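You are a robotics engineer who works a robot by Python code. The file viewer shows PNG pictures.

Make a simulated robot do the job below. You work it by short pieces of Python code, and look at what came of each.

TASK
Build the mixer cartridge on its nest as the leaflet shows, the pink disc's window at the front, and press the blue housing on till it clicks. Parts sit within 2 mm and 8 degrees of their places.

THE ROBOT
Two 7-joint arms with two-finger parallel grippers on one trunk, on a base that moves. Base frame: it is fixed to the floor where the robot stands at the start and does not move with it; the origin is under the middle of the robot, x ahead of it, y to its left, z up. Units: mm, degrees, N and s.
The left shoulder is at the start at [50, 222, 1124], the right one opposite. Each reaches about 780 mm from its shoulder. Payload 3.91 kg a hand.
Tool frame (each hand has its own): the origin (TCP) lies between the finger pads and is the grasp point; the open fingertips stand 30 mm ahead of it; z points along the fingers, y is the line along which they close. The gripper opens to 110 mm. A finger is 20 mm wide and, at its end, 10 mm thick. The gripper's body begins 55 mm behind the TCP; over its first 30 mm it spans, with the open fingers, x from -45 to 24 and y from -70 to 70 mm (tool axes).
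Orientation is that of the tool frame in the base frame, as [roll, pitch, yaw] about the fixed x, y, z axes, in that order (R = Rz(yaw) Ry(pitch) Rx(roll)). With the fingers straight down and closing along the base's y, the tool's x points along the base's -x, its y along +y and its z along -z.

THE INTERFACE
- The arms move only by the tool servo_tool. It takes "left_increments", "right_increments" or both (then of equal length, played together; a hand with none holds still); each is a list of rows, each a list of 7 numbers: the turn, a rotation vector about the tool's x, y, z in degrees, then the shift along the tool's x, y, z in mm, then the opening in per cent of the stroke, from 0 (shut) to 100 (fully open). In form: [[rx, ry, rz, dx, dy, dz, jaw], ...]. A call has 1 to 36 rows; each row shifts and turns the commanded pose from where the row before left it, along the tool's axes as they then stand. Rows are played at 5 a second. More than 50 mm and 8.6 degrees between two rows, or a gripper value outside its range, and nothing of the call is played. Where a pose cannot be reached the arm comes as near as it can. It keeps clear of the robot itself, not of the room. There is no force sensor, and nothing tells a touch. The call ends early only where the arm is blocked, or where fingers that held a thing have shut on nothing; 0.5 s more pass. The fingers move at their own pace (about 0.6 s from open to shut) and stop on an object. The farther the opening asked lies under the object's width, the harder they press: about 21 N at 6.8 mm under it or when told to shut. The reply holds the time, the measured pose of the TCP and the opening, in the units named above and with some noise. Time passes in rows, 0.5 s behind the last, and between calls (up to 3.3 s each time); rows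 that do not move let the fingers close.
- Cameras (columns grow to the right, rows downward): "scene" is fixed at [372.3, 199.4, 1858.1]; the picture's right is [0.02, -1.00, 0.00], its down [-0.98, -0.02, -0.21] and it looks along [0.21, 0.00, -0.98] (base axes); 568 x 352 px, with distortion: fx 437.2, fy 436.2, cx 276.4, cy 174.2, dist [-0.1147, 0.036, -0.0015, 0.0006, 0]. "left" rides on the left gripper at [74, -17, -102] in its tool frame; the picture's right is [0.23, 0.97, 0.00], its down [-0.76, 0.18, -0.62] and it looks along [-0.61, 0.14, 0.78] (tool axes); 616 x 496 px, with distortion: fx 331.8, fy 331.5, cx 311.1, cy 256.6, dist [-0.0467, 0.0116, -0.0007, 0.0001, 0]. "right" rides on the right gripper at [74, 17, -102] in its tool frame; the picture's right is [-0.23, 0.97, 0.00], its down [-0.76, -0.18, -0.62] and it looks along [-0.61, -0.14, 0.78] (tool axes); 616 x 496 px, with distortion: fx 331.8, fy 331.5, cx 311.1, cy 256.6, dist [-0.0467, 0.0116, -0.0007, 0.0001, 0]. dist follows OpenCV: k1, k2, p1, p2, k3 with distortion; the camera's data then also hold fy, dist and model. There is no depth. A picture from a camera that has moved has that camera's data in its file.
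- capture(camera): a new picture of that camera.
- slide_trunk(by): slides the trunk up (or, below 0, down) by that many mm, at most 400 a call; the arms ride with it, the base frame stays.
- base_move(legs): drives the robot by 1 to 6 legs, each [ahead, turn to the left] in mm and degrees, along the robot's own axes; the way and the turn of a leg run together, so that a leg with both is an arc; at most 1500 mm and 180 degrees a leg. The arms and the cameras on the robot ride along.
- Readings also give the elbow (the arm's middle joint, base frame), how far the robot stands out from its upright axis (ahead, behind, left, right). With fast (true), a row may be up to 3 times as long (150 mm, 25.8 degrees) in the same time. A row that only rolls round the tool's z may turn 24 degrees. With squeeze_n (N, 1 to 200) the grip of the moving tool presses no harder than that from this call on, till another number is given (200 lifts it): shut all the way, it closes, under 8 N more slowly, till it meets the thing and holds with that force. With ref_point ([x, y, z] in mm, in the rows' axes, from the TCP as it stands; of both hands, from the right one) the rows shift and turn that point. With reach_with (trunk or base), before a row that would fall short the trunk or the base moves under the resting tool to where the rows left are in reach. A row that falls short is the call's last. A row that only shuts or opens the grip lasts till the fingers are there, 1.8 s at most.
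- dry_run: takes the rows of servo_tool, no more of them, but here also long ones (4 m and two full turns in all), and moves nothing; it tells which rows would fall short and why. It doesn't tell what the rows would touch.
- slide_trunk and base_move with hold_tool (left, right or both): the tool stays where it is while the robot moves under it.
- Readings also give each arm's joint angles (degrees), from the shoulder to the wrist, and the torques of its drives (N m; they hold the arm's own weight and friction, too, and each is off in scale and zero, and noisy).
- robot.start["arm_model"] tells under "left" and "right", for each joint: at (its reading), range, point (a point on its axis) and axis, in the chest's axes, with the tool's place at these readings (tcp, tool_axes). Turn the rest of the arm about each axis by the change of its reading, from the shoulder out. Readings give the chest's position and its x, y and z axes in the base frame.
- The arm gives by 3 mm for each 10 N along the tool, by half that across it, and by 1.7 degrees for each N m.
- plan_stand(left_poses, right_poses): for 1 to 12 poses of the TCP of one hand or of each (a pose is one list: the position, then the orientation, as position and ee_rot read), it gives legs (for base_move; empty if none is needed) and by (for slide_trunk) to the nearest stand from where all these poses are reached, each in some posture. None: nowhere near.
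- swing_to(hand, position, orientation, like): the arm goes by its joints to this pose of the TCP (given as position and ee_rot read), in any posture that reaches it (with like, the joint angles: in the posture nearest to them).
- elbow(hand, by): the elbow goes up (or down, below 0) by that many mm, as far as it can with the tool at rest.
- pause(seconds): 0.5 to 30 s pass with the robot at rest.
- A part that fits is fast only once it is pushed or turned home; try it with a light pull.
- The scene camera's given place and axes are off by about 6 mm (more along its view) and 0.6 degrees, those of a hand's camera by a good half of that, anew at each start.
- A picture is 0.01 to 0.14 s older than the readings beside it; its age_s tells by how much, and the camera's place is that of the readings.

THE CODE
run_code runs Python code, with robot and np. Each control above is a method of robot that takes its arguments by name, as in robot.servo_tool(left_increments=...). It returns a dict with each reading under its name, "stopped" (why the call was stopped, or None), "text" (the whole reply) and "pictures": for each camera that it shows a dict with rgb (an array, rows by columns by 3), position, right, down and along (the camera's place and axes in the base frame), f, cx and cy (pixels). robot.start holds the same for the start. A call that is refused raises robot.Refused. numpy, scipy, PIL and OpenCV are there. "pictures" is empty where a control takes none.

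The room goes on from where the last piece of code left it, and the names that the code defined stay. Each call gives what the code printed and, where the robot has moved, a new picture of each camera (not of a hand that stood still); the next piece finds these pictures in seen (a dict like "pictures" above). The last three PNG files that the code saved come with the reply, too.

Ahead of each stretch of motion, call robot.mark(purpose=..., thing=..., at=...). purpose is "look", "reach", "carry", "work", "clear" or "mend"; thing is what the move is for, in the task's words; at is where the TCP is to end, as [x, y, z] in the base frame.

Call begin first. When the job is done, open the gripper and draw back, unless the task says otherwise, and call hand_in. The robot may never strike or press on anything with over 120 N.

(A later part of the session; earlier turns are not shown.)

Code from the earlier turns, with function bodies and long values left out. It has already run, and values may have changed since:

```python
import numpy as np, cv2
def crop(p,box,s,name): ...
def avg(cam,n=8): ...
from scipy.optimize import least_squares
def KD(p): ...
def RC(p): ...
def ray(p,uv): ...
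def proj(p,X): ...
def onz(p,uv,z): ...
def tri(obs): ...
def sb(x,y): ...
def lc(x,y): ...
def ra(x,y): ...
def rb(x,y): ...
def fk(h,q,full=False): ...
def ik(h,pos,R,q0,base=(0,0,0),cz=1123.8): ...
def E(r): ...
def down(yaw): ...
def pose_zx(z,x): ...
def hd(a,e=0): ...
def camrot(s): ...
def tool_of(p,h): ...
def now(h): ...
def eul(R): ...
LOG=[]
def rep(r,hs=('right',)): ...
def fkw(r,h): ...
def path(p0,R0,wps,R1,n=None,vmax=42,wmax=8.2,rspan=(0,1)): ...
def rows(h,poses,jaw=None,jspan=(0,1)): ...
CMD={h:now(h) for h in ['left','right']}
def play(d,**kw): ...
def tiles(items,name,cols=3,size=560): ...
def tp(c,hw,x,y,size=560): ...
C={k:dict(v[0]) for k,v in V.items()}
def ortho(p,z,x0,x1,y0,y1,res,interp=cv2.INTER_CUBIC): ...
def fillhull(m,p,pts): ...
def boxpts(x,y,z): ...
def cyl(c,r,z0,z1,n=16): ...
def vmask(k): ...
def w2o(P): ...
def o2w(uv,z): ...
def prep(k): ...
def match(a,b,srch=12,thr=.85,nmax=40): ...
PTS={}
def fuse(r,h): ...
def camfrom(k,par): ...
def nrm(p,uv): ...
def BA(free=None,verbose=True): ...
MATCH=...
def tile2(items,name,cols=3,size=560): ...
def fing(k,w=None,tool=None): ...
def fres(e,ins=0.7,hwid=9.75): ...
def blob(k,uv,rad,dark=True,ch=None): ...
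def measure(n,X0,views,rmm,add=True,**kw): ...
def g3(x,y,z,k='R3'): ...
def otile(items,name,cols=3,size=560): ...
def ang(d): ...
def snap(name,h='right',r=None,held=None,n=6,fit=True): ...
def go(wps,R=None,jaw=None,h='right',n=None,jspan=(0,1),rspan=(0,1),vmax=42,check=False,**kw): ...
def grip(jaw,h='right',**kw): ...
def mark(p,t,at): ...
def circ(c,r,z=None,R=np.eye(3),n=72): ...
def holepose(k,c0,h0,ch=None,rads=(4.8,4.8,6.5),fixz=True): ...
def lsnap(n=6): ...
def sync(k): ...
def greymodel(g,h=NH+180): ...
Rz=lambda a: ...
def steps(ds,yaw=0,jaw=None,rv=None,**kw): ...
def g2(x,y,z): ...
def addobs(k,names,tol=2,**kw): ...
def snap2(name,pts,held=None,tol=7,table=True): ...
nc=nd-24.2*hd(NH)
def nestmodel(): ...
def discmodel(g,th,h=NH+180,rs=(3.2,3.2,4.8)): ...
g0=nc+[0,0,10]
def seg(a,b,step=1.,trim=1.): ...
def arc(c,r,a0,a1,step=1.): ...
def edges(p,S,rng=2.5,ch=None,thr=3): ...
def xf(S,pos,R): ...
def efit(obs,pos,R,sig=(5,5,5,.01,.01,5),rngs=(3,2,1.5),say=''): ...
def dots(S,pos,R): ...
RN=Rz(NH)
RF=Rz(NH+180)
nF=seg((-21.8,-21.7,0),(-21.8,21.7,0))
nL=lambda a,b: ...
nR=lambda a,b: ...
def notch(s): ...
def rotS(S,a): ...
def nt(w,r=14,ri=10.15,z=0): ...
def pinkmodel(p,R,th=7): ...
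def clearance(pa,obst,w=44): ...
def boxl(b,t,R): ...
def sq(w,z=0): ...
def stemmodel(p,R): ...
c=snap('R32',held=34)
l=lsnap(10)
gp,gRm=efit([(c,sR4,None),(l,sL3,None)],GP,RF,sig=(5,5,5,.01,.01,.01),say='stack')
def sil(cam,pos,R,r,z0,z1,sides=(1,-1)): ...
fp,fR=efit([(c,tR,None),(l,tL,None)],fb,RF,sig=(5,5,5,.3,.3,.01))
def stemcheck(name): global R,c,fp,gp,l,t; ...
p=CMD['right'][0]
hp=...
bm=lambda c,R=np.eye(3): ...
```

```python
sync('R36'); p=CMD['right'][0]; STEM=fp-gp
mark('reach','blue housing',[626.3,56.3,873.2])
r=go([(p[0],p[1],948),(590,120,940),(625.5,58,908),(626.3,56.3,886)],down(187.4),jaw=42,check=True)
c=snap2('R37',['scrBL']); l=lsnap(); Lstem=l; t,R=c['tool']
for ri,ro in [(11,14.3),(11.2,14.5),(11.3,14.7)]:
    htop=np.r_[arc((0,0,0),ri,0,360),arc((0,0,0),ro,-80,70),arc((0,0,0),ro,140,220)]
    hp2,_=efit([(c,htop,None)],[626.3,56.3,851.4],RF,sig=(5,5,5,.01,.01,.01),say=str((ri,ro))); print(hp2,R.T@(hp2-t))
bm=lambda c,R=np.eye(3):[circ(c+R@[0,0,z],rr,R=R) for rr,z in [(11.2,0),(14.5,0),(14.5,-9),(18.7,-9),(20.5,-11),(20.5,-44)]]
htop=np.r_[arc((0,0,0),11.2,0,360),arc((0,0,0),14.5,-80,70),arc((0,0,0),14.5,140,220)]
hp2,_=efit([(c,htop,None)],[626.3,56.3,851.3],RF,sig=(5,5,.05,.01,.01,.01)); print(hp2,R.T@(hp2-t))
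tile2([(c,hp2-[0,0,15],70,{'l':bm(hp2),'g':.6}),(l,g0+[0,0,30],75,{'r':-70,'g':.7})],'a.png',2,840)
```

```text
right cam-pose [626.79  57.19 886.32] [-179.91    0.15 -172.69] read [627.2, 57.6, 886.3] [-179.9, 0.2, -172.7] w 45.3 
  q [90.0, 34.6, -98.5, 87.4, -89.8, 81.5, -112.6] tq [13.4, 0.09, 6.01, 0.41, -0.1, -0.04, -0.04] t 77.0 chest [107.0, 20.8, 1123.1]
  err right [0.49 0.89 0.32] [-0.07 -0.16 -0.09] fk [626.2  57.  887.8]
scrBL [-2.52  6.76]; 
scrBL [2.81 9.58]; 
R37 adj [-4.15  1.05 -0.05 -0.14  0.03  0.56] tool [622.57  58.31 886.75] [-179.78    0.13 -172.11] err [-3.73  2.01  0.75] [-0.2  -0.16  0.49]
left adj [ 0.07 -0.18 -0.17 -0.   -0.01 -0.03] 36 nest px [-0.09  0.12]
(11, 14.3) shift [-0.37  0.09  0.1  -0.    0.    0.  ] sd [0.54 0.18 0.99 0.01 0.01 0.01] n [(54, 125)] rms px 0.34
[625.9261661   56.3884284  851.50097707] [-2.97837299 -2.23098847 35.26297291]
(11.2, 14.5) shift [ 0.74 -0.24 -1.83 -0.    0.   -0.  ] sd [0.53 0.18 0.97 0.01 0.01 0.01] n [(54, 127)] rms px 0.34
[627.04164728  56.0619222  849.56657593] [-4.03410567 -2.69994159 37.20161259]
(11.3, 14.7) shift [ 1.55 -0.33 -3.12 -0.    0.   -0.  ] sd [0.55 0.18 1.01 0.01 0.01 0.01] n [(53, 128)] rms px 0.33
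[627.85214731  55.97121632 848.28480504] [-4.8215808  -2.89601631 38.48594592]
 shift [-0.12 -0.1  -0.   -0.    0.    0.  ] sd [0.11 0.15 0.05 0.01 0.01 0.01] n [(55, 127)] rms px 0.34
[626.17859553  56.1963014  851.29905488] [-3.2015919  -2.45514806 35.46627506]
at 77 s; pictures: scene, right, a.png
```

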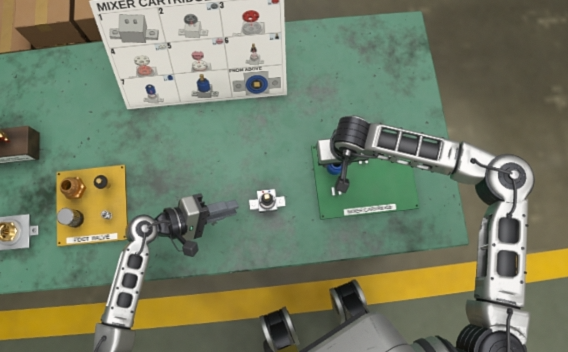

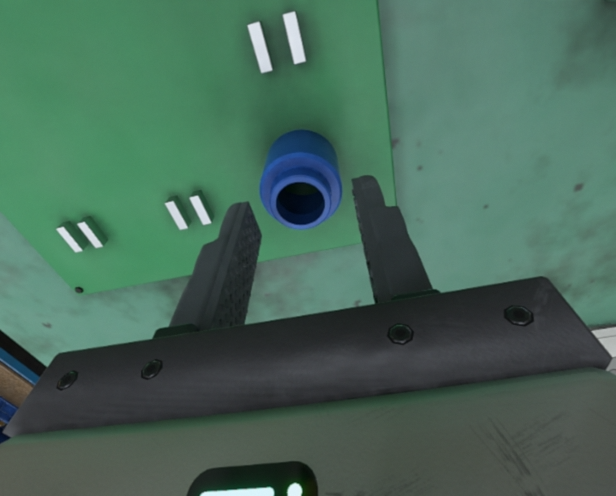

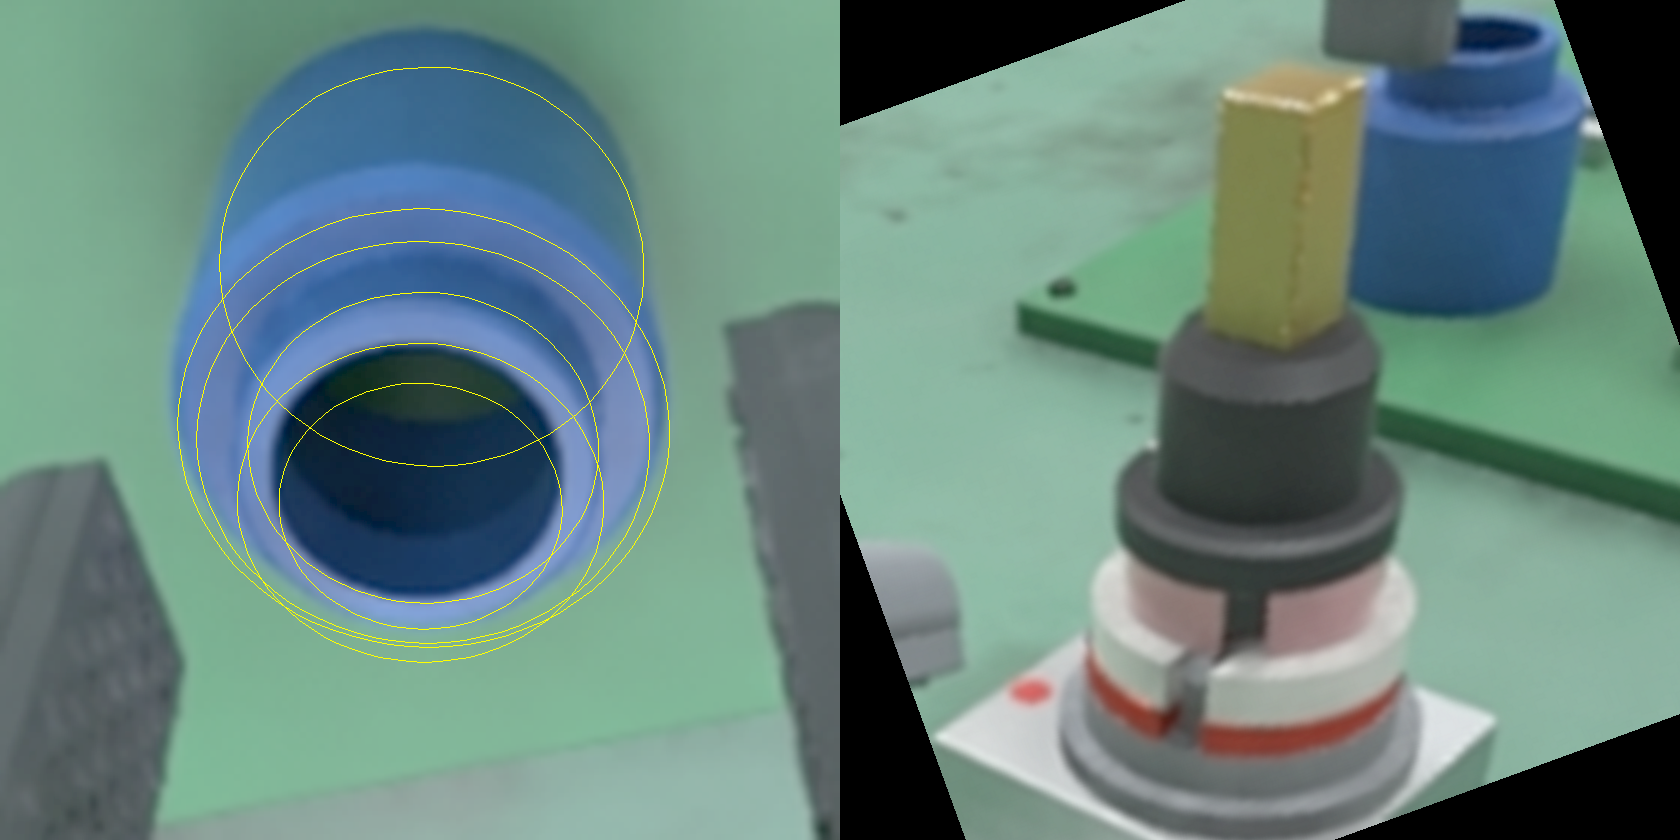

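```python
PTS['scrBL'].pop('R37',None); MATCH[:]=[m for m in MATCH if m[0]!='R37']
c=snap2('R37',['scrBR'],tol=3); t,R=c['tool']
def hmodel(d):
    ri,ro,zs,rc_,zc,rb,zb=d
    A_=np.r_[arc((0,0,0),1,0,360,.08)*[ri,ri,1,1,1,1],arc((0,0,0),1,-80,70,.07)*[ro,ro,1,1,1,1],arc((0,0,0),1,150,210,.07)*[ro,ro,1,1,1,1],arc((0,0,zs),1,-70,50,.07)*[ro,ro,1,1,1,1],arc((0,0,zc),1,-110,100,.06)*[rb,rb,1,1,1,1],arc((0,0,zb),1,-70,45,.05)*[rb,rb,1,1,1,1]]
    B_=np.r_[arc((0,0,zb),1,-125,15,.05)*[rb,rb,1,1,1,1],arc((0,0,zc),1,-110,15,.06)*[rb,rb,1,1,1,1],arc((0,0,zs),1,-100,10,.07)*[ro,ro,1,1,1,1]]
    return A_,B_
x=np.r_[626.3,56.3,851.3,11.2,14.5,-9,18.7,-11,20.5,-44]; x0_=x.copy()
for rng in (3,2,1.5):
    Es=[edges(p_,xf(S,x[:3],RF),rng) for p_,S in zip((c,l),hmodel(x[3:]))]
    def f(x):
        e=np.concatenate([((proj(p_,xf(S,x[:3],RF)[:,:3])-u)*n).sum(1)[ok] for p_,S,(u,n,ok) in zip((c,l),hmodel(x[3:]),Es)])/.4
        return np.r_[e/(1+e*e)**.35*.5,(x-x0_)/np.r_[3,3,3,1,1,2,1,2,1,2]]
    s=least_squares(f,x); x=s.x
print(x.round(2),s.fun.std()); hp2=x[:3]; HD=x[3:]; print(R.T@(hp2-t))
A_,B_=hmodel(HD)
tile2([(c,hp2-[0,0,15],70,{'l':dots(A_,hp2,RF),'g':.6}),(l,hp2-[0,0,20],40,{'l':dots(B_,hp2,RF)+fing('R37'),'r':-70,'g':.7})],'a.png',2,840)
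```

```text
scrBR [-0.71  1.37]; 
scrBR [-0.08  0.16]; 
R37 adj [-0.24 -0.11 -0.78 -0.01  0.03 -0.  ] tool [626.49  57.15 886.01] [-179.91    0.14 -172.68] err [0.19 0.85 0.01] [-0.07 -0.15 -0.08]
[626.36  55.23 851.55  11.35  14.7   -8.59  18.7  -11.79  20.44 -44.45] 0.23117321679361544
[ 0.45843416 -1.84018136 34.46902068]
at 77 s; pictures: a.png
```

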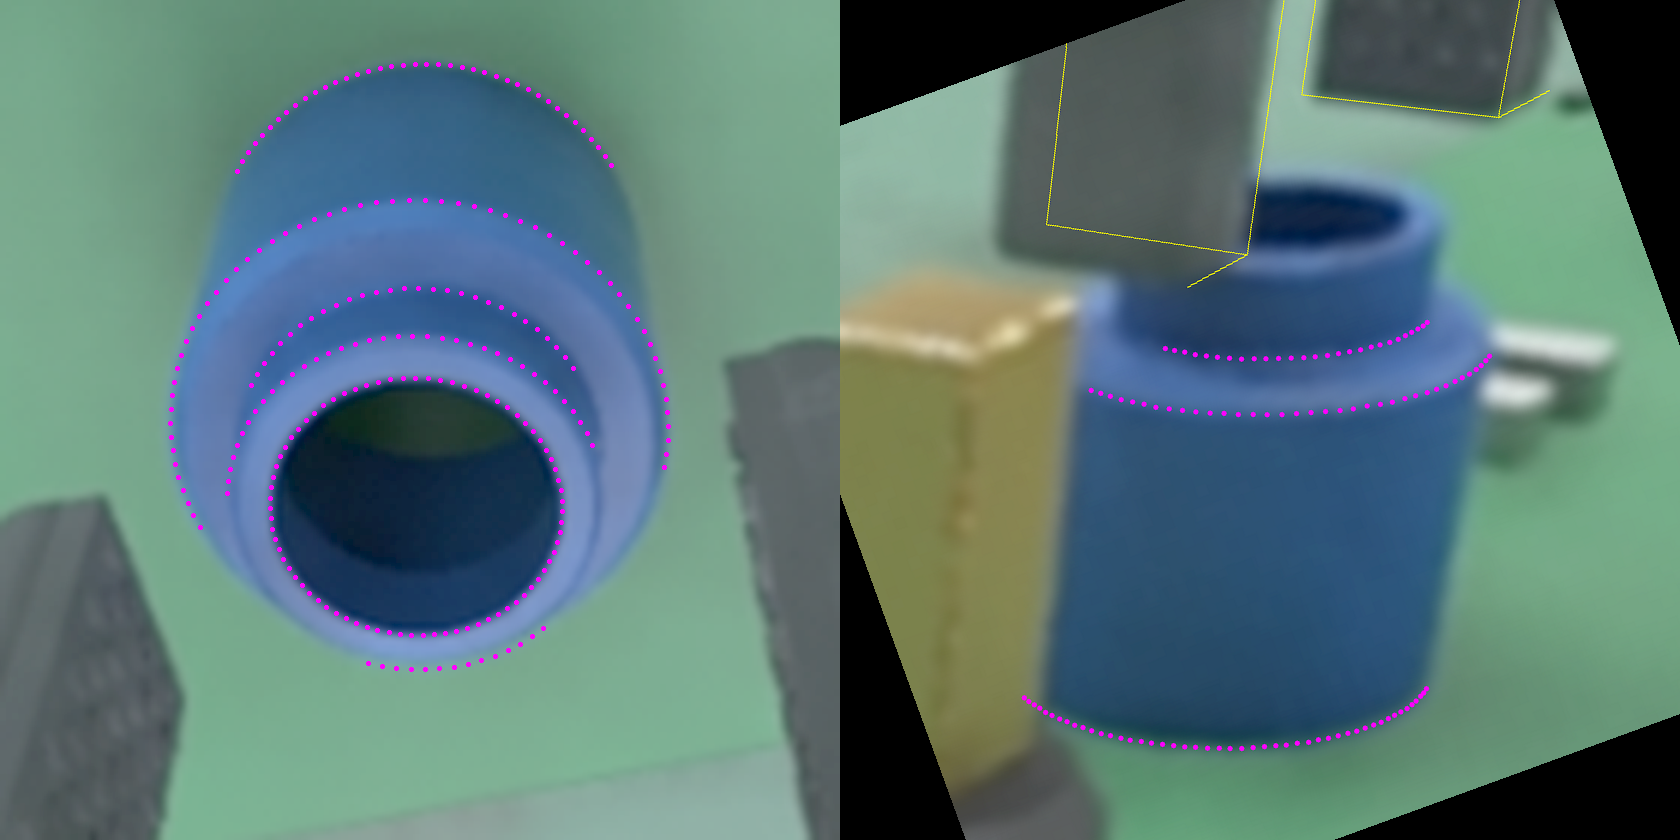

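```python
r=steps([(-.2,-1.4,-2.5),(0,-.45,-4.5),(0,0,-3.7),(0,0,-1.7)],jaw=36)
c=snap2('R38',['scrBR'],tol=4); l=lsnap(); t,R=c['tool']
B2=np.r_[arc((0,0,HD[6]),20.45,-120,15),arc((0,0,HD[4]),20.45,-55,15)]
hp3,hR3=efit([(c,A_,None),(l,B2,None)],hp2,RF,sig=(5,5,5,.01,.01,.01),say='housing'); q=R.T@(hp3-t); print(hp3,q)
if abs(q[1])<1 and 21.2<q[2]<23.5:
    r=grip(0,squeeze_n=200)
    c=snap2('R39',['scrBR'],tol=4,held=38); l=lsnap(); t,R=c['tool']
    A2=np.r_[arc((0,0,0),11.35,0,360),arc((0,0,0),14.7,-80,55),arc((0,0,0),14.7,150,210),arc((0,0,-8.6),14.7,-60,40),arc((0,0,-11.8),20.45,-55,35),arc((0,0,-44.45),20.45,-70,45)]
    hp3,hR3=efit([(c,A2,None),(l,B2,None)],hp3,RF,sig=(5,5,5,2,2,.01),say='housing'); INh=R.T@(hp3-t); print(hp3,INh,eul(hR3),eul(R))
tile2([(c,hp3-[0,0,15],75,{'g':.6}),(l,hp3-[0,0,20],40,{'r':-70,'g':.7})],'a.png',2,840)
```

```text
right cam-pose [626.52  54.83 874.05] [-179.97    0.11 -172.66] read [627.3, 55.3, 874.9] [-179.9, 0.2, -172.7] w 39.4 
  q [88.8, 34.8, -99.0, 87.3, -90.7, 80.3, -112.7] tq [13.0, -0.78, 5.94, -0.16, -0.14, -0.01, -0.09] t 78.3 chest [106.9, 20.8, 1123.1]
  err right [0.42 0.38 0.45] [-0.01 -0.12 -0.06] fk [626.1  54.6 875.8]
scrBR [-1.14  1.81]; 
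scrBR [-0.07  0.16]; 
R38 adj [-0.32  0.04 -1.02  0.01  0.04 -0.  ] tool [626.33  54.96 873.91] [-179.94    0.11 -172.68] err [0.23 0.51 0.31] [-0.04 -0.11 -0.08]
left adj [ 0.02 -0.2  -0.12 -0.   -0.02 -0.01] 32 nest px [-0.05  0.18]
housing shift [ 0.11 -0.02 -0.01 -0.    0.   -0.  ] sd [0.07 0.05 0.13 0.01 0.01 0.01] n [(230, 259), (66, 72)] rms px 0.2
[626.47527966  55.21230435 851.53458142] [-0.13861459  0.25867519 22.37448511]
right cam-pose [626.51  54.84 873.85] [-179.97    0.11 -172.65] read [627.3, 55.4, 874.7] [-179.9, 0.2, -172.6] w 27.8 
  q [88.8, 34.8, -99.0, 87.3, -90.7, 80.2, -112.7] tq [13.67, 0.0, 5.92, 0.31, -0.08, 0.04, -0.08] t 78.8 chest [107.0, 20.8, 1123.1]
  err right [0.41 0.39 0.25] [-0.01 -0.11 -0.05] fk [626.3  54.9 875.8]
scrBR [-0.82  1.9 ]; 
scrBR [-0.1  0.2]; 
R39 adj [-0.43 -0.11 -1.12 -0.    0.05 -0.  ] tool [626.27  54.95 873.68] [-179.96    0.11 -172.65] err [0.17 0.5  0.08] [-0.02 -0.11 -0.05]
left adj [ 0.07 -0.17 -0.13 -0.   -0.01 -0.02] 32 nest px [-0.04  0.11]
housing shift [-0.04 -0.31  0.05  0.01  0.06 -0.  ] sd [0.09 0.06 0.14 0.19 0.13 0.01] n [(207, 218), (67, 72)] rms px 0.2
[626.43549387  54.89914017 851.58888139] [-0.11562088 -0.0545153  22.08796585] [  -0.01   -0.06 -172.58] [-179.96    0.11 -172.65]
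at 79 s; pictures: scene, right, a.png
```

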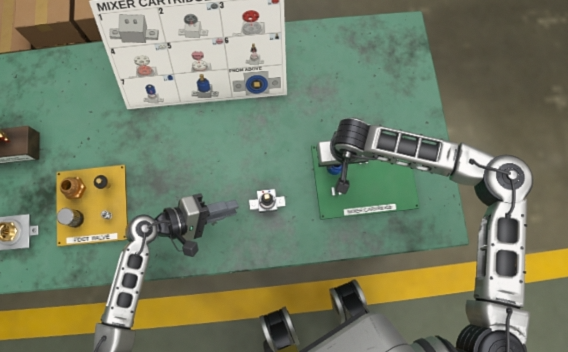

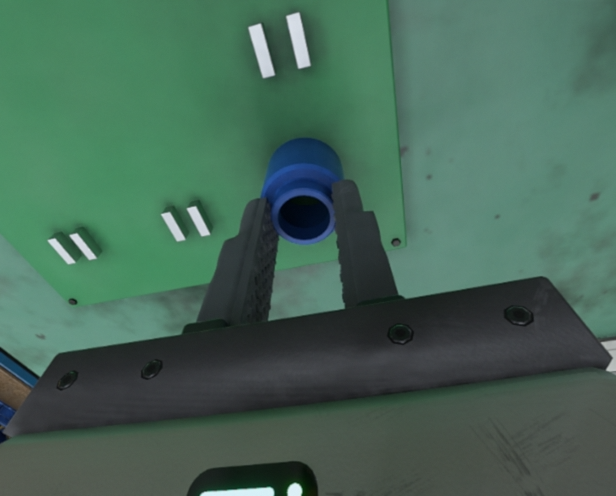

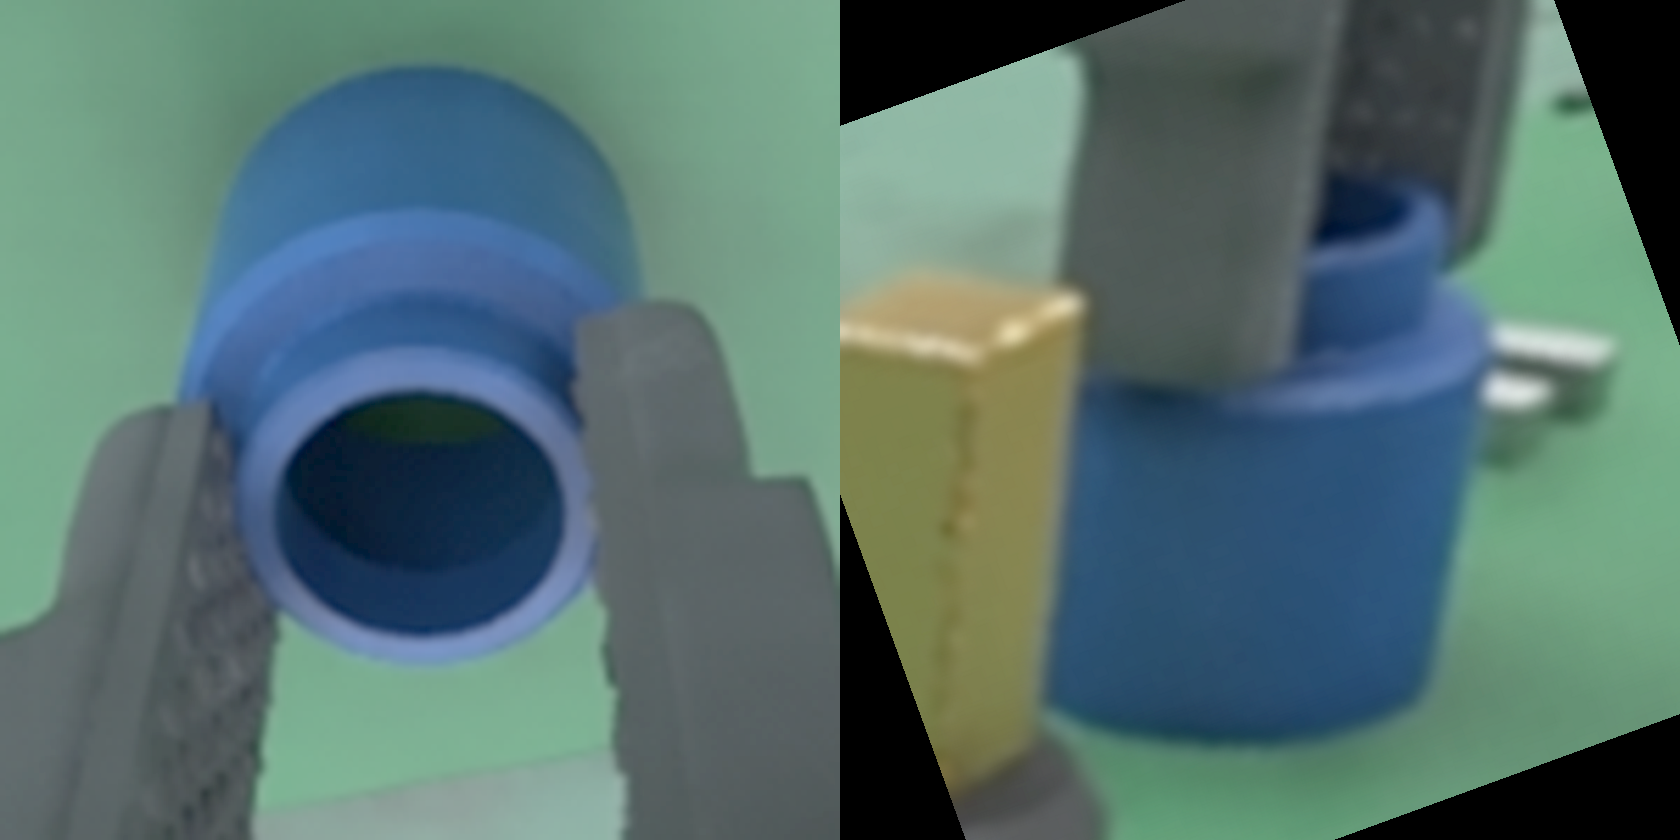

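```python
sync('R39'); p=CMD['right'][0]
tg=np.array([532.4,220.5,921.3])
mark('carry','blue housing over the stem onto the grey base',[tg[0],tg[1],899])
pa=path(*CMD['right'],[(p[0]-1,p[1]+2,910),(575,145,982),(tg[0],tg[1],988)],down(187.4))
pa+=path(*pa[-1],[tg],down(187.4),vmax=14)[1:]
rw=rows('right',pa); d=robot.dry_run(right_increments=rw); assert 'every' in d['text']; print(len(rw))
r=play({'right':(pa,rw)})
hL=lambda l,hp:np.r_[arc((0,0,-44.45),20.45,-135,20),sil(l,hp,RF,20.45,-42,-16),arc((0,0,-11.8),20.45,-55,15)]
nRr=np.r_[nF,nL(-22,-10),nR(-22,-10)]; nLl=np.r_[nF,nL(-22,27)]
def hcheck(name,gRs,gLs):
    global c,l,gp,hp,hR,t,R,npos
    c=snap(name,held=38); l=lsnap(10); t,R=c['tool']
    npos,_=efit([(c,nRr,None),(l,nLl,None)],nc+[.3,-.1,-.5],RN,sig=(5,5,5,.01,.01,.01),say='nest')
    gp,gq=efit([(c,gRs,None),(l,gLs,None)],gp,RF,sig=(5,5,5,.01,.01,.01),rngs=(2,1.5,1.2),say='stack')
    hp,hR=efit([(c,A2,None),(l,hL(l,t+R@INh),None)],t+R@INh,RF,sig=(5,5,5,2,2,.01),say='housing')
    print('bottom-flange',(hp+hR@[0,0,-44.45]-gp+[0,0,6]).round(2),'top-grey',(hp-gp).round(2),'axis',hR[:,2].round(4),'in tool',(R.T@(hp-t)).round(2),'grey-nest',(gp-npos).round(2))
    tile2([(c,hp-[0,0,25],70,{'g':.6}),(l,g0+[0,0,18],65,{'r':-70,'g':.7})],'a.png',2,840)
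hcheck('R40',np.r_[arc((0,0,-10),20.5,-60,40),arc((0,0,0),17.5,-35,15)],np.r_[arc((0,0,-10),20.5,-130,20),arc((0,0,0),17.5,-60,20),arc((0,0,4),17.5,-60,20)])
```

```text
18
right cam-pose [531.41 221.58 921.04] [-179.86    0.15 -172.63] read [532.5, 220.8, 922.3] [-179.9, 0.3, -172.7] w 27.7 
  q [92.3, 6.3, -95.9, 76.0, -86.5, 85.2, -96.0] tq [14.05, -0.61, 5.91, -0.01, -0.14, -0.09, -0.05] t 82.7 chest [107.1, 21.8, 1125.1]
  err right [-0.99  1.08 -0.26] [-0.12 -0.17 -0.03] fk [531.  220.9 921.5]
R40 matches 52 adj [-0.13 -0.83 -0.03 -0.08  0.02 -0.09] tool [531.52 220.26 921.59] [-179.8     0.14 -172.73] err [-0.88 -0.24  0.29] [-0.18 -0.17 -0.13]
left adj [ 0.07 -0.17 -0.16 -0.   -0.01 -0.02] 35 nest px [-0.09  0.1 ]
nest shift [ 0.39 -0.82 -0.75 -0.   -0.    0.  ] sd [0.09 0.12 0.16 0.01 0.01 0.01] n [(64, 64), (83, 90)] rms px 0.12
stack shift [ 0.05  0.05  0.09 -0.   -0.    0.  ] sd [0.1  0.15 0.17 0.01 0.01 0.01] n [(43, 50), (101, 101)] rms px 0.2
housing shift [ 0.39 -0.09 -0.76 -0.07  0.4  -0.  ] sd [0.08 0.07 0.13 0.2  0.17 0.01] n [(197, 218), (179, 185)] rms px 0.25
bottom-flange [-0.61 -0.55 21.74] top-grey [-0.3  -0.49 60.18] axis [0.0069 0.0012 1.    ] in tool [-0.49 -0.19 22.85] grey-nest [-0.49  0.26 10.82]
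at 83 s; pictures: scene, right, a.png
```

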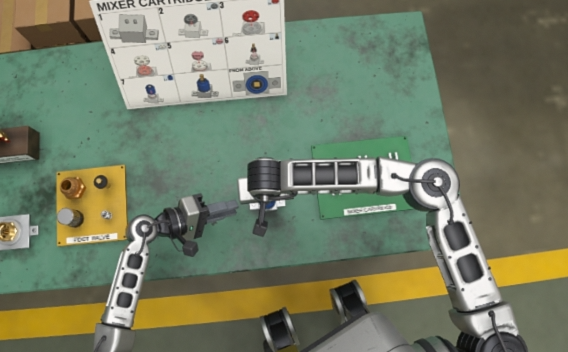

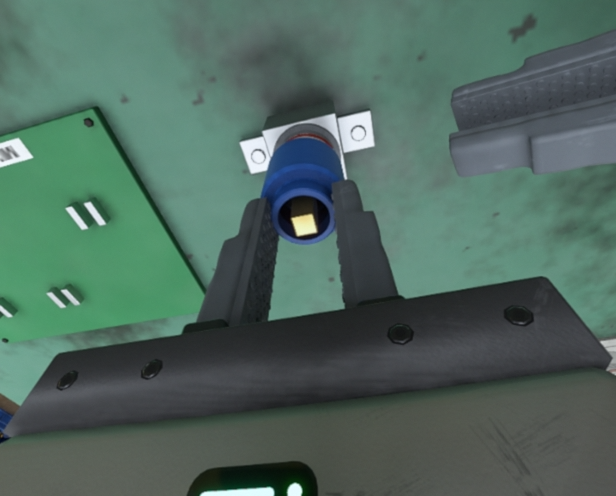

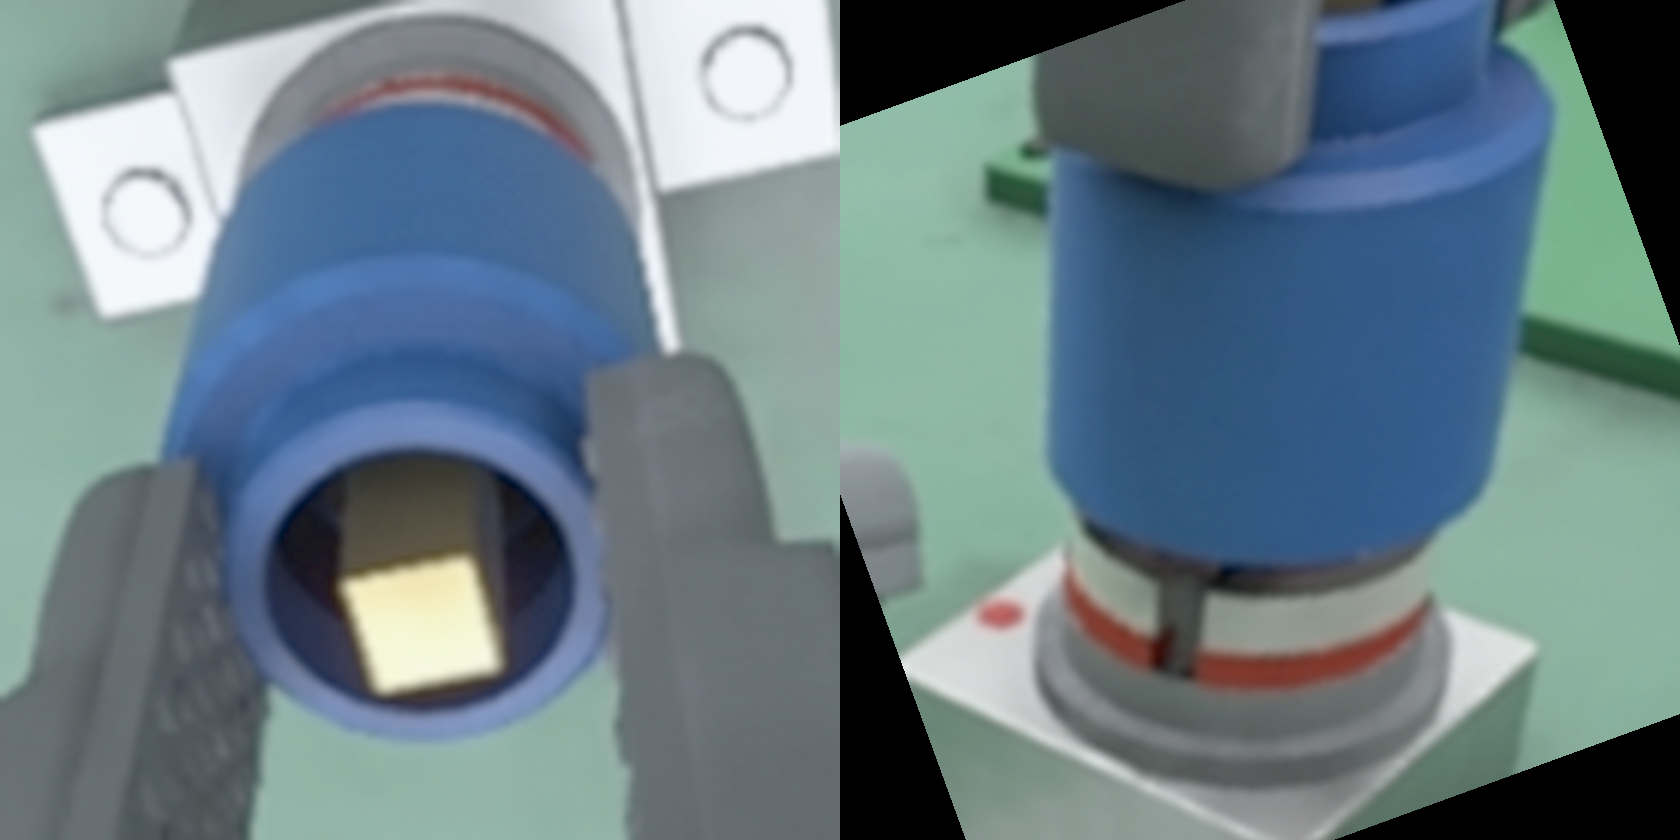

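```python
INh=R.T@(hp-t); G40=gp-npos
r=steps([(.45,.35,-2),(0,0,-2.3),(0,0,-1.6),(0,0,-1.6),(0,0,-1.5)])
hcheck('R41',np.r_[arc((0,0,-10),20.5,-55,35)],np.r_[arc((0,0,-10),20.5,-130,20),arc((0,0,0),17.5,-60,10),arc((0,0,-6),20.5,-110,10)])
```

```text
right cam-pose [530.85 221.27 912.58] [-179.95    0.13 -172.6 ] read [532.6, 221.3, 911.7] [-179.9, 0.3, -172.7] w 27.7 
  q [91.5, 6.2, -96.4, 75.7, -87.1, 84.4, -96.2] tq [13.71, -0.52, 5.75, -0.02, -0.15, -0.04, -0.11] t 84.1 chest [107.0, 21.7, 1125.1]
  err right [-2.    0.42  0.28] [-0.03 -0.13 -0.  ] fk [531.7 221.1 913.3]
R41 matches 49 adj [ 0.31 -0.87  0.34 -0.08 -0.02 -0.11] tool [532.03 220.35 912.85] [-179.84    0.18 -172.73] err [-0.82 -0.5   0.55] [-0.14 -0.2  -0.13]
left adj [ 0.02 -0.21 -0.19 -0.01 -0.02 -0.  ] 32 nest px [-0.09  0.13]
nest shift [ 0.29 -0.81 -0.75 -0.    0.    0.  ] sd [0.09 0.12 0.16 0.01 0.01 0.01] n [(64, 64), (83, 90)] rms px 0.13
stack shift [-0.07  0.07 -0.01 -0.    0.   -0.  ] sd [0.11 0.16 0.17 0.01 0.01 0.01] n [(32, 32), (113, 116)] rms px 0.16
housing shift [-0.18  0.05  0.35  0.09 -0.03  0.  ] sd [0.08 0.06 0.14 0.17 0.13 0.01] n [(195, 218), (174, 185)] rms px 0.23
bottom-flange [ 0.13 -0.34 13.36] top-grey [ 0.11 -0.41 51.81] axis [-0.0006 -0.0016  1.    ] in tool [-0.32 -0.12 22.51] grey-nest [-0.45  0.32 10.81]
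at 84 s; pictures: scene, right, a.png
```

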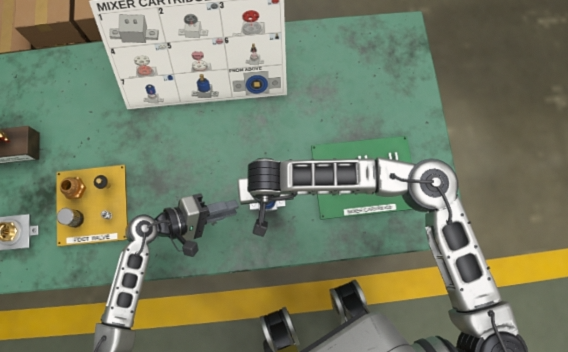

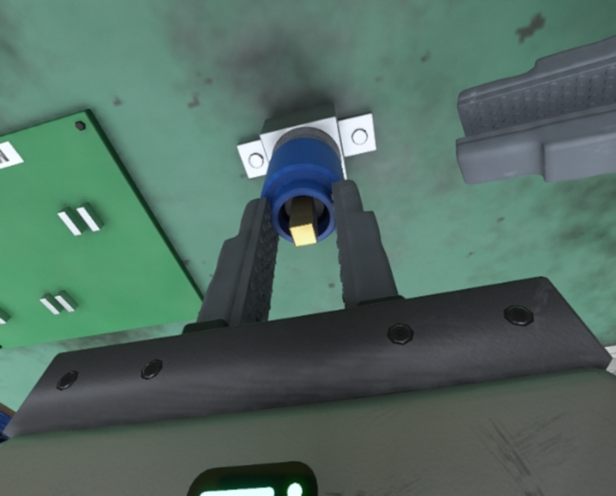

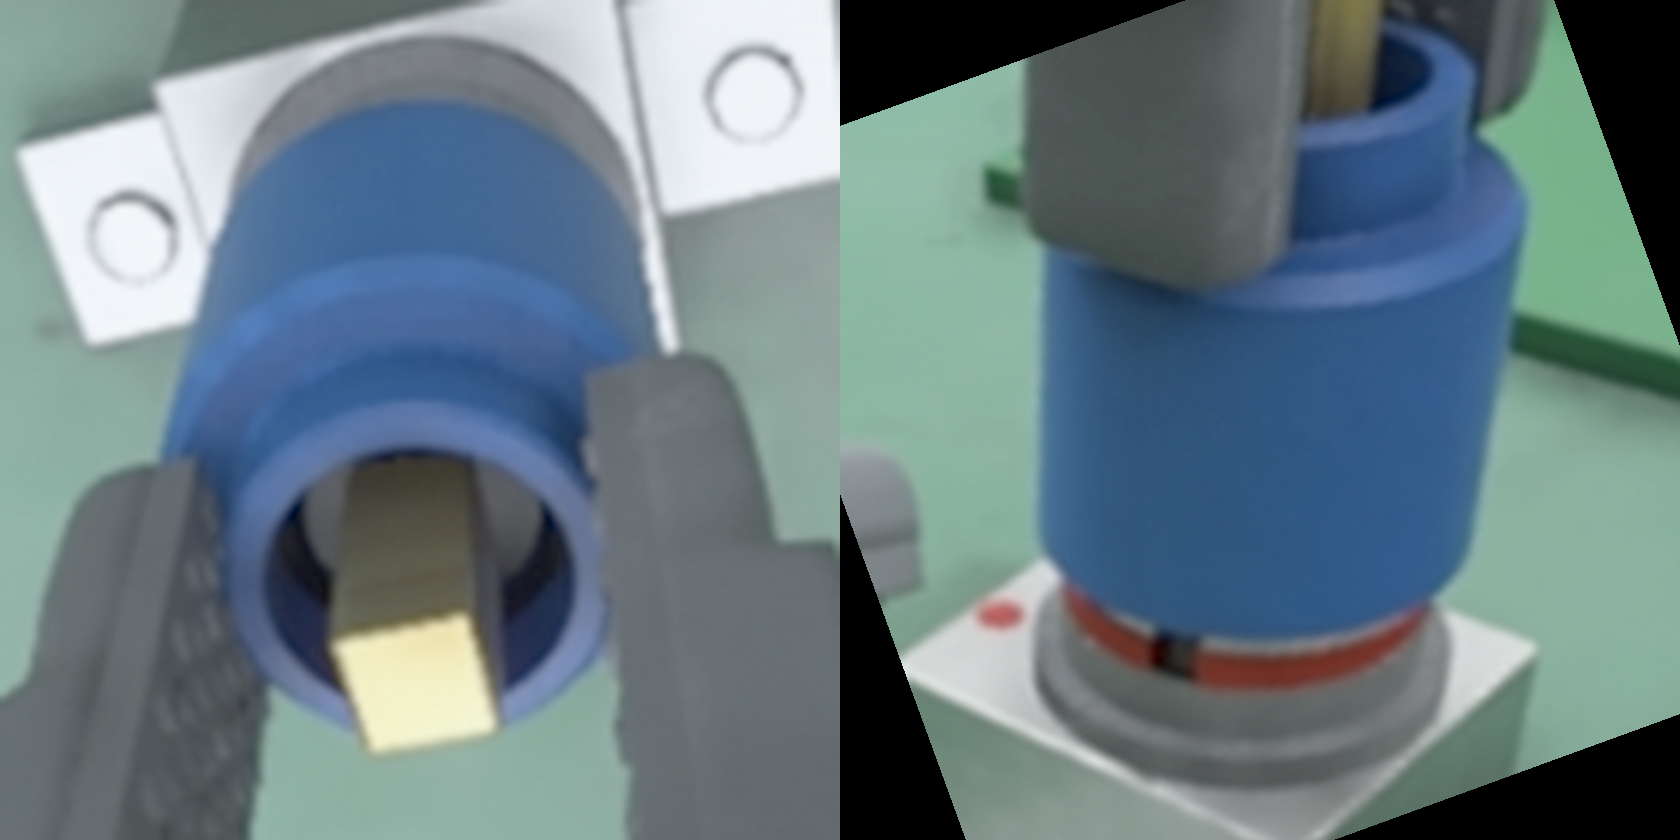

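```python
mark('work','press the blue housing on till it clicks',[532.3,220.5,899])
TQ0=np.mean([LOG[-1]['right_joint torques'],LOG[-2]['right_joint torques']],0)
def force(r):
    q=np.array(r['right_joint angles']); J=[]
    for i in range(7):
        dq=np.zeros(7);dq[i]=.01; a,Ra=fk('right',q+dq); b,Rb_=fk('right',q); J.append((a+Ra@[0,0,30]-b-Rb_@[0,0,30])/np.radians(.01)/1000)
    J=np.array(J)@np.array(r['chest axes'])
    return np.linalg.lstsq(J,np.array(r['right_joint torques'])-TQ0,rcond=None)[0].round(1)
Z41=(CMD['right'][0][2],t[2])
r=steps([(0,.15,-2.2),(0,0,-2.4),(0,0,-2.4),(0,0,-2.4),(0,0,-2.2),(0,0,-1.8)]); print('force',force(r))
gRs=np.r_[arc((0,0,-10),20.5,-40,20)]; gLs=np.r_[arc((0,0,-10),20.5,-130,20)]
hcheck('R42',gRs,gLs); print('lag',(t[2]-Z41[1])-(CMD['right'][0][2]-Z41[0]))
```

```text
right cam-pose [532.78 222.77 900.68] [-179.88    0.18 -172.59] read [533.3, 221.2, 900.4] [-179.9, 0.3, -172.7] w 27.7 
  q [90.3, 6.0, -97.1, 75.2, -88.0, 83.3, -96.3] tq [12.88, -0.76, 5.18, -0.17, -0.15, -0.13, -0.16] t 85.4 chest [107.0, 21.7, 1125.2]
  err right [-0.07  1.77  1.78] [-0.1  -0.2   0.01] fk [532.5 221.5 901.2]
force [ 0.2  0.7 -2.7]
R42 matches 35 adj [ 0.09 -0.9   0.06 -0.08  0.   -0.05] tool [532.95 220.92 900.8 ] [-179.83    0.18 -172.71] err [ 0.1  -0.08  1.9 ] [-0.15 -0.2  -0.11]
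left adj [-0.   -0.26 -0.17  0.   -0.02  0.  ] 30 nest px [-0.1  0.2]
nest shift [ 0.33 -0.71 -0.72 -0.   -0.    0.  ] sd [0.09 0.11 0.16 0.01 0.01 0.01] n [(64, 64), (79, 90)] rms px 0.13
stack shift [ 0.67  0.03  0.11 -0.   -0.   -0.  ] sd [0.15 0.25 0.27 0.01 0.01 0.01] n [(21, 21), (53, 53)] rms px 0.16
housing shift [-0.2   0.02  0.37 -0.12  0.05 -0.  ] sd [0.09 0.06 0.16 0.21 0.14 0.01] n [(175, 218), (166, 185)] rms px 0.22
bottom-flange [0.31 0.01 1.22] top-grey [ 0.35  0.1  39.67] axis [0.0008 0.002  1.    ] in tool [-0.29 -0.15 22.48] grey-nest [ 0.18  0.24 10.88]
lag 1.3472196950731359
at 85 s; pictures: scene, right, a.png
```

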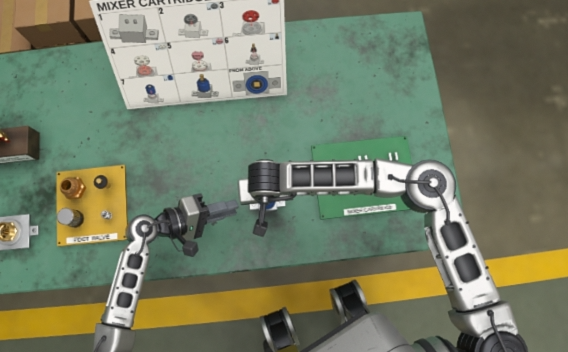

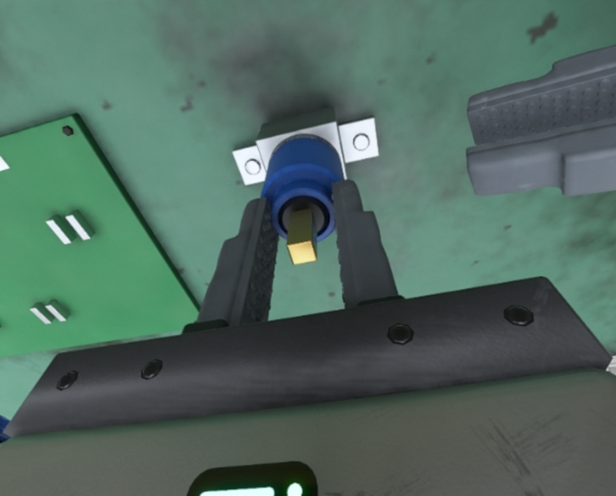

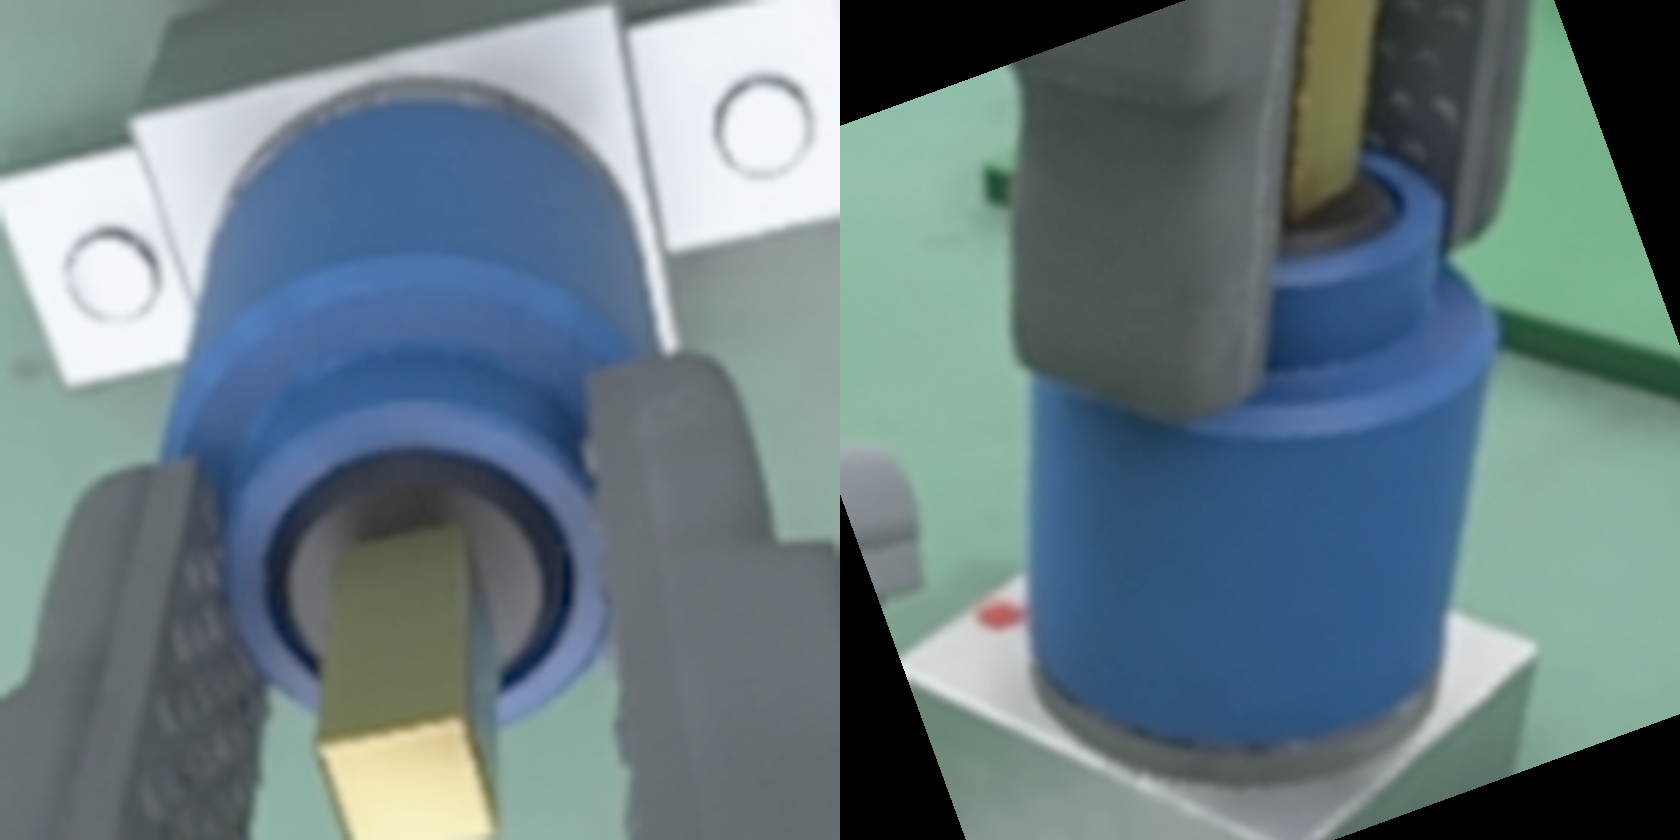

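```python
INh=R.T@(hp-t)
r=steps([(-.4,-.1,-1.5),(0,0,-1.5),(0,0,-1.5),(0,0,-1.5)]); print('force',force(r))
hcheck('R43',gRs,gLs); print('lag',(t[2]-Z41[1])-(CMD['right'][0][2]-Z41[0]),hp-npos)
```

```text
right cam-pose [532.64 221.24 899.63] [ 179.97    0.49 -172.86] read [532.9, 220.0, 900.1] [-180.0, 0.5, -172.7] w 27.7 
  q [90.2, 6.0, -97.2, 75.3, -88.4, 83.0, -96.1] tq [8.3, -1.53, 2.83, 0.59, 0.11, -0.46, -0.11] t 86.4 chest [107.4, 22.0, 1125.3]
  err right [0.19 0.34 6.73] [ 0.09 -0.48 -0.26] fk [533.6 222.4 900.4]
force [ -1.3   1.8 -12.7]
R43 matches 39 adj [-0.56 -0.61 -0.27 -0.06  0.06 -0.05] tool [532.47 220.6  899.77] [-179.98    0.42 -172.81] err [ 0.02 -0.3   6.87] [ 0.03 -0.42 -0.21]
left adj [-0.27 -0.38  0.01 -0.03 -0.02 -0.01] 28 nest px [-0.1   0.76]
nest shift [ 0.56 -0.89 -1.06 -0.    0.    0.  ] sd [0.09 0.11 0.16 0.01 0.01 0.01] n [(63, 64), (80, 90)] rms px 0.14
stack shift [ 0.23 -0.13 -0.22 -0.    0.    0.  ] sd [0.14 0.24 0.26 0.01 0.01 0.01] n [(21, 21), (51, 53)] rms px 0.14
housing shift [ 0.14  0.02 -0.19  0.08 -0.06  0.  ] sd [0.09 0.07 0.15 0.28 0.19 0.01] n [(159, 218), (177, 185)] rms px 0.23
bottom-flange [-0.09  0.06  0.22] top-grey [-0.14 -0.   38.67] axis [-0.0011 -0.0014  1.    ] in tool [-0.43 -0.15 22.67] grey-nest [ 0.18  0.3  11.01]
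lag 6.3125036470721625 [ 0.04015767  0.29739448 49.67721978]
at 86 s; pictures: scene, a.png
```

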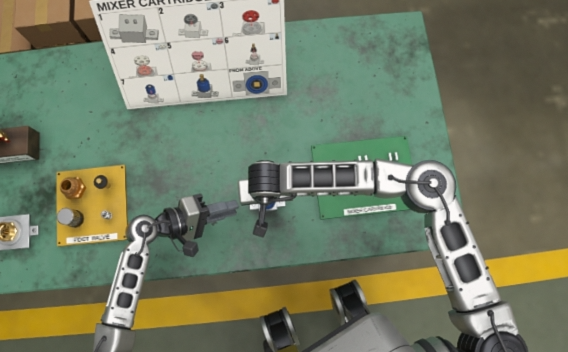

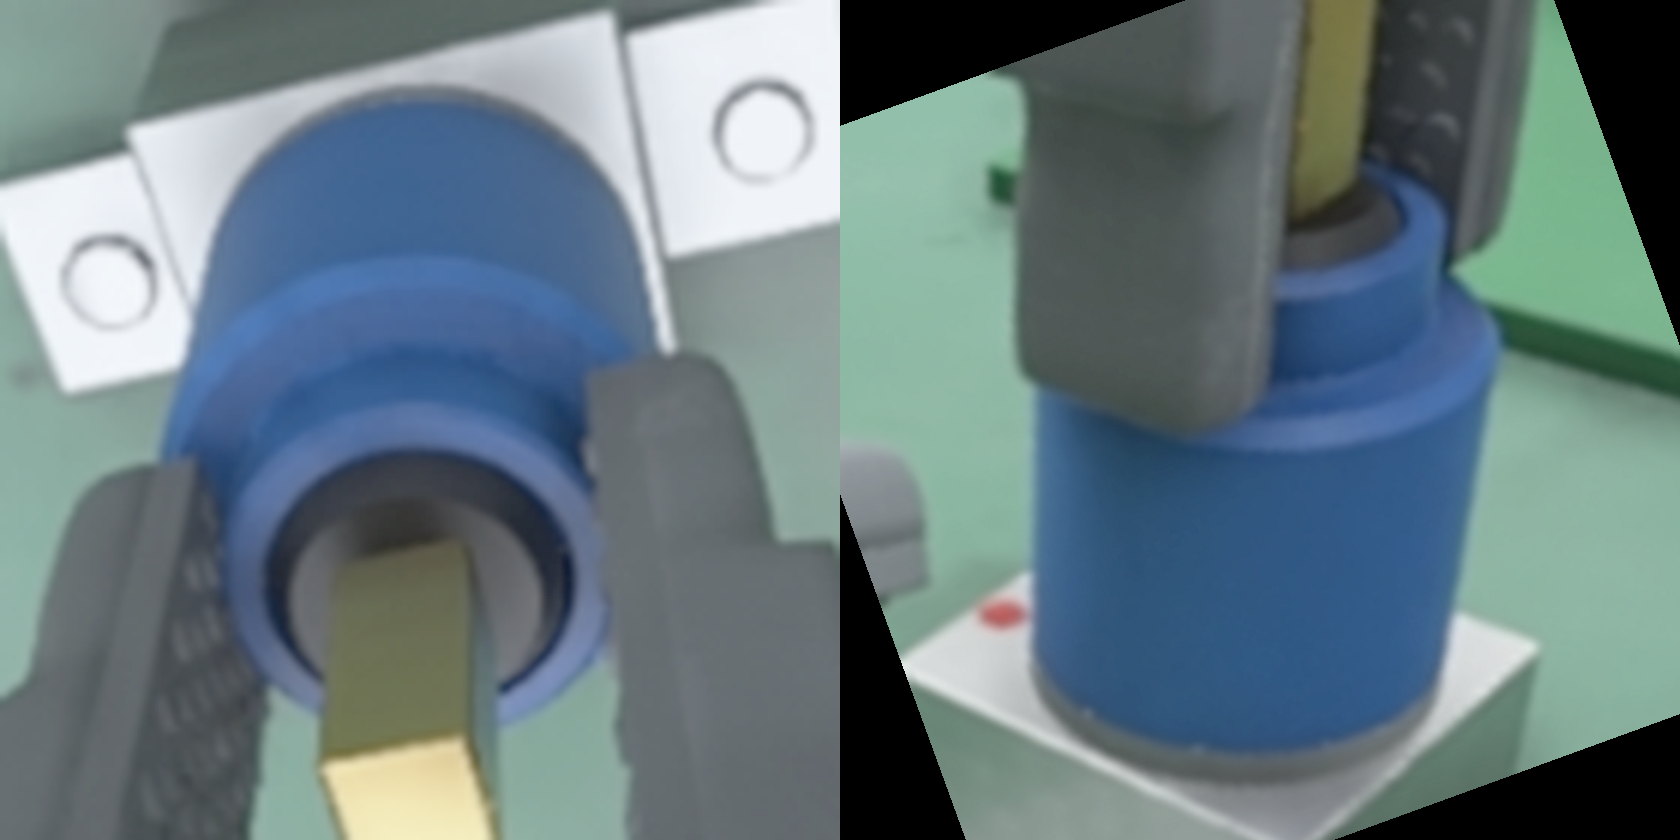

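```python
r=steps([(0,0,-1.7),(0,0,-1.7),(0,0,-1.6)]); print('force',force(r))
hcheck('R44',gRs,gLs); print('lag',(t[2]-Z41[1])-(CMD['right'][0][2]-Z41[0]),hp-npos)
```

```text
right cam-pose [532.26 222.54 899.05] [ 179.93    0.44 -172.76] read [532.3, 220.5, 899.2] [-180.0, 0.6, -172.7] w 27.7 
  q [90.1, 5.9, -97.3, 75.1, -88.5, 83.0, -96.1] tq [4.37, -2.11, 0.3, 0.39, -0.01, -0.78, -0.17] t 87.3 chest [107.4, 21.1, 1124.1]
  err right [-0.19  1.64 11.15] [ 0.13 -0.43 -0.16] fk [534.2 221.6 898.4]
force [ -0.7   4.  -23. ]
R44 matches 33 adj [-0.54 -0.84  0.1  -0.06  0.04 -0.06] tool [532.38 220.69 898.99] [-179.96    0.49 -172.82] err [-0.07 -0.21 11.09] [ 0.02 -0.49 -0.22]
left adj [-0.59 -0.74  0.12 -0.05 -0.03 -0.04] 30 nest px [-0.2   1.63]
nest shift [ 0.53 -0.86 -1.08 -0.    0.    0.  ] sd [0.09 0.11 0.15 0.01 0.01 0.01] n [(63, 64), (86, 90)] rms px 0.13
stack shift [-0.06  0.08 -0.01 -0.   -0.    0.  ] sd [0.15 0.24 0.26 0.01 0.01 0.01] n [(21, 21), (53, 53)] rms px 0.11
housing shift [ 0.17  0.04  0.49  0.04 -0.06  0.  ] sd [0.09 0.07 0.15 0.29 0.2  0.01] n [(157, 218), (176, 185)] rms px 0.23
bottom-flange [-0.06  0.05  0.13] top-grey [-0.11  0.02 38.58] axis [-0.0011 -0.0007  1.    ] in tool [-0.47 -0.13 21.99] grey-nest [ 0.16  0.35 11.02]
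lag 10.541460996747674 [ 0.04362215  0.36957778 49.5996823 ]
at 87 s; pictures: scene, a.png
```

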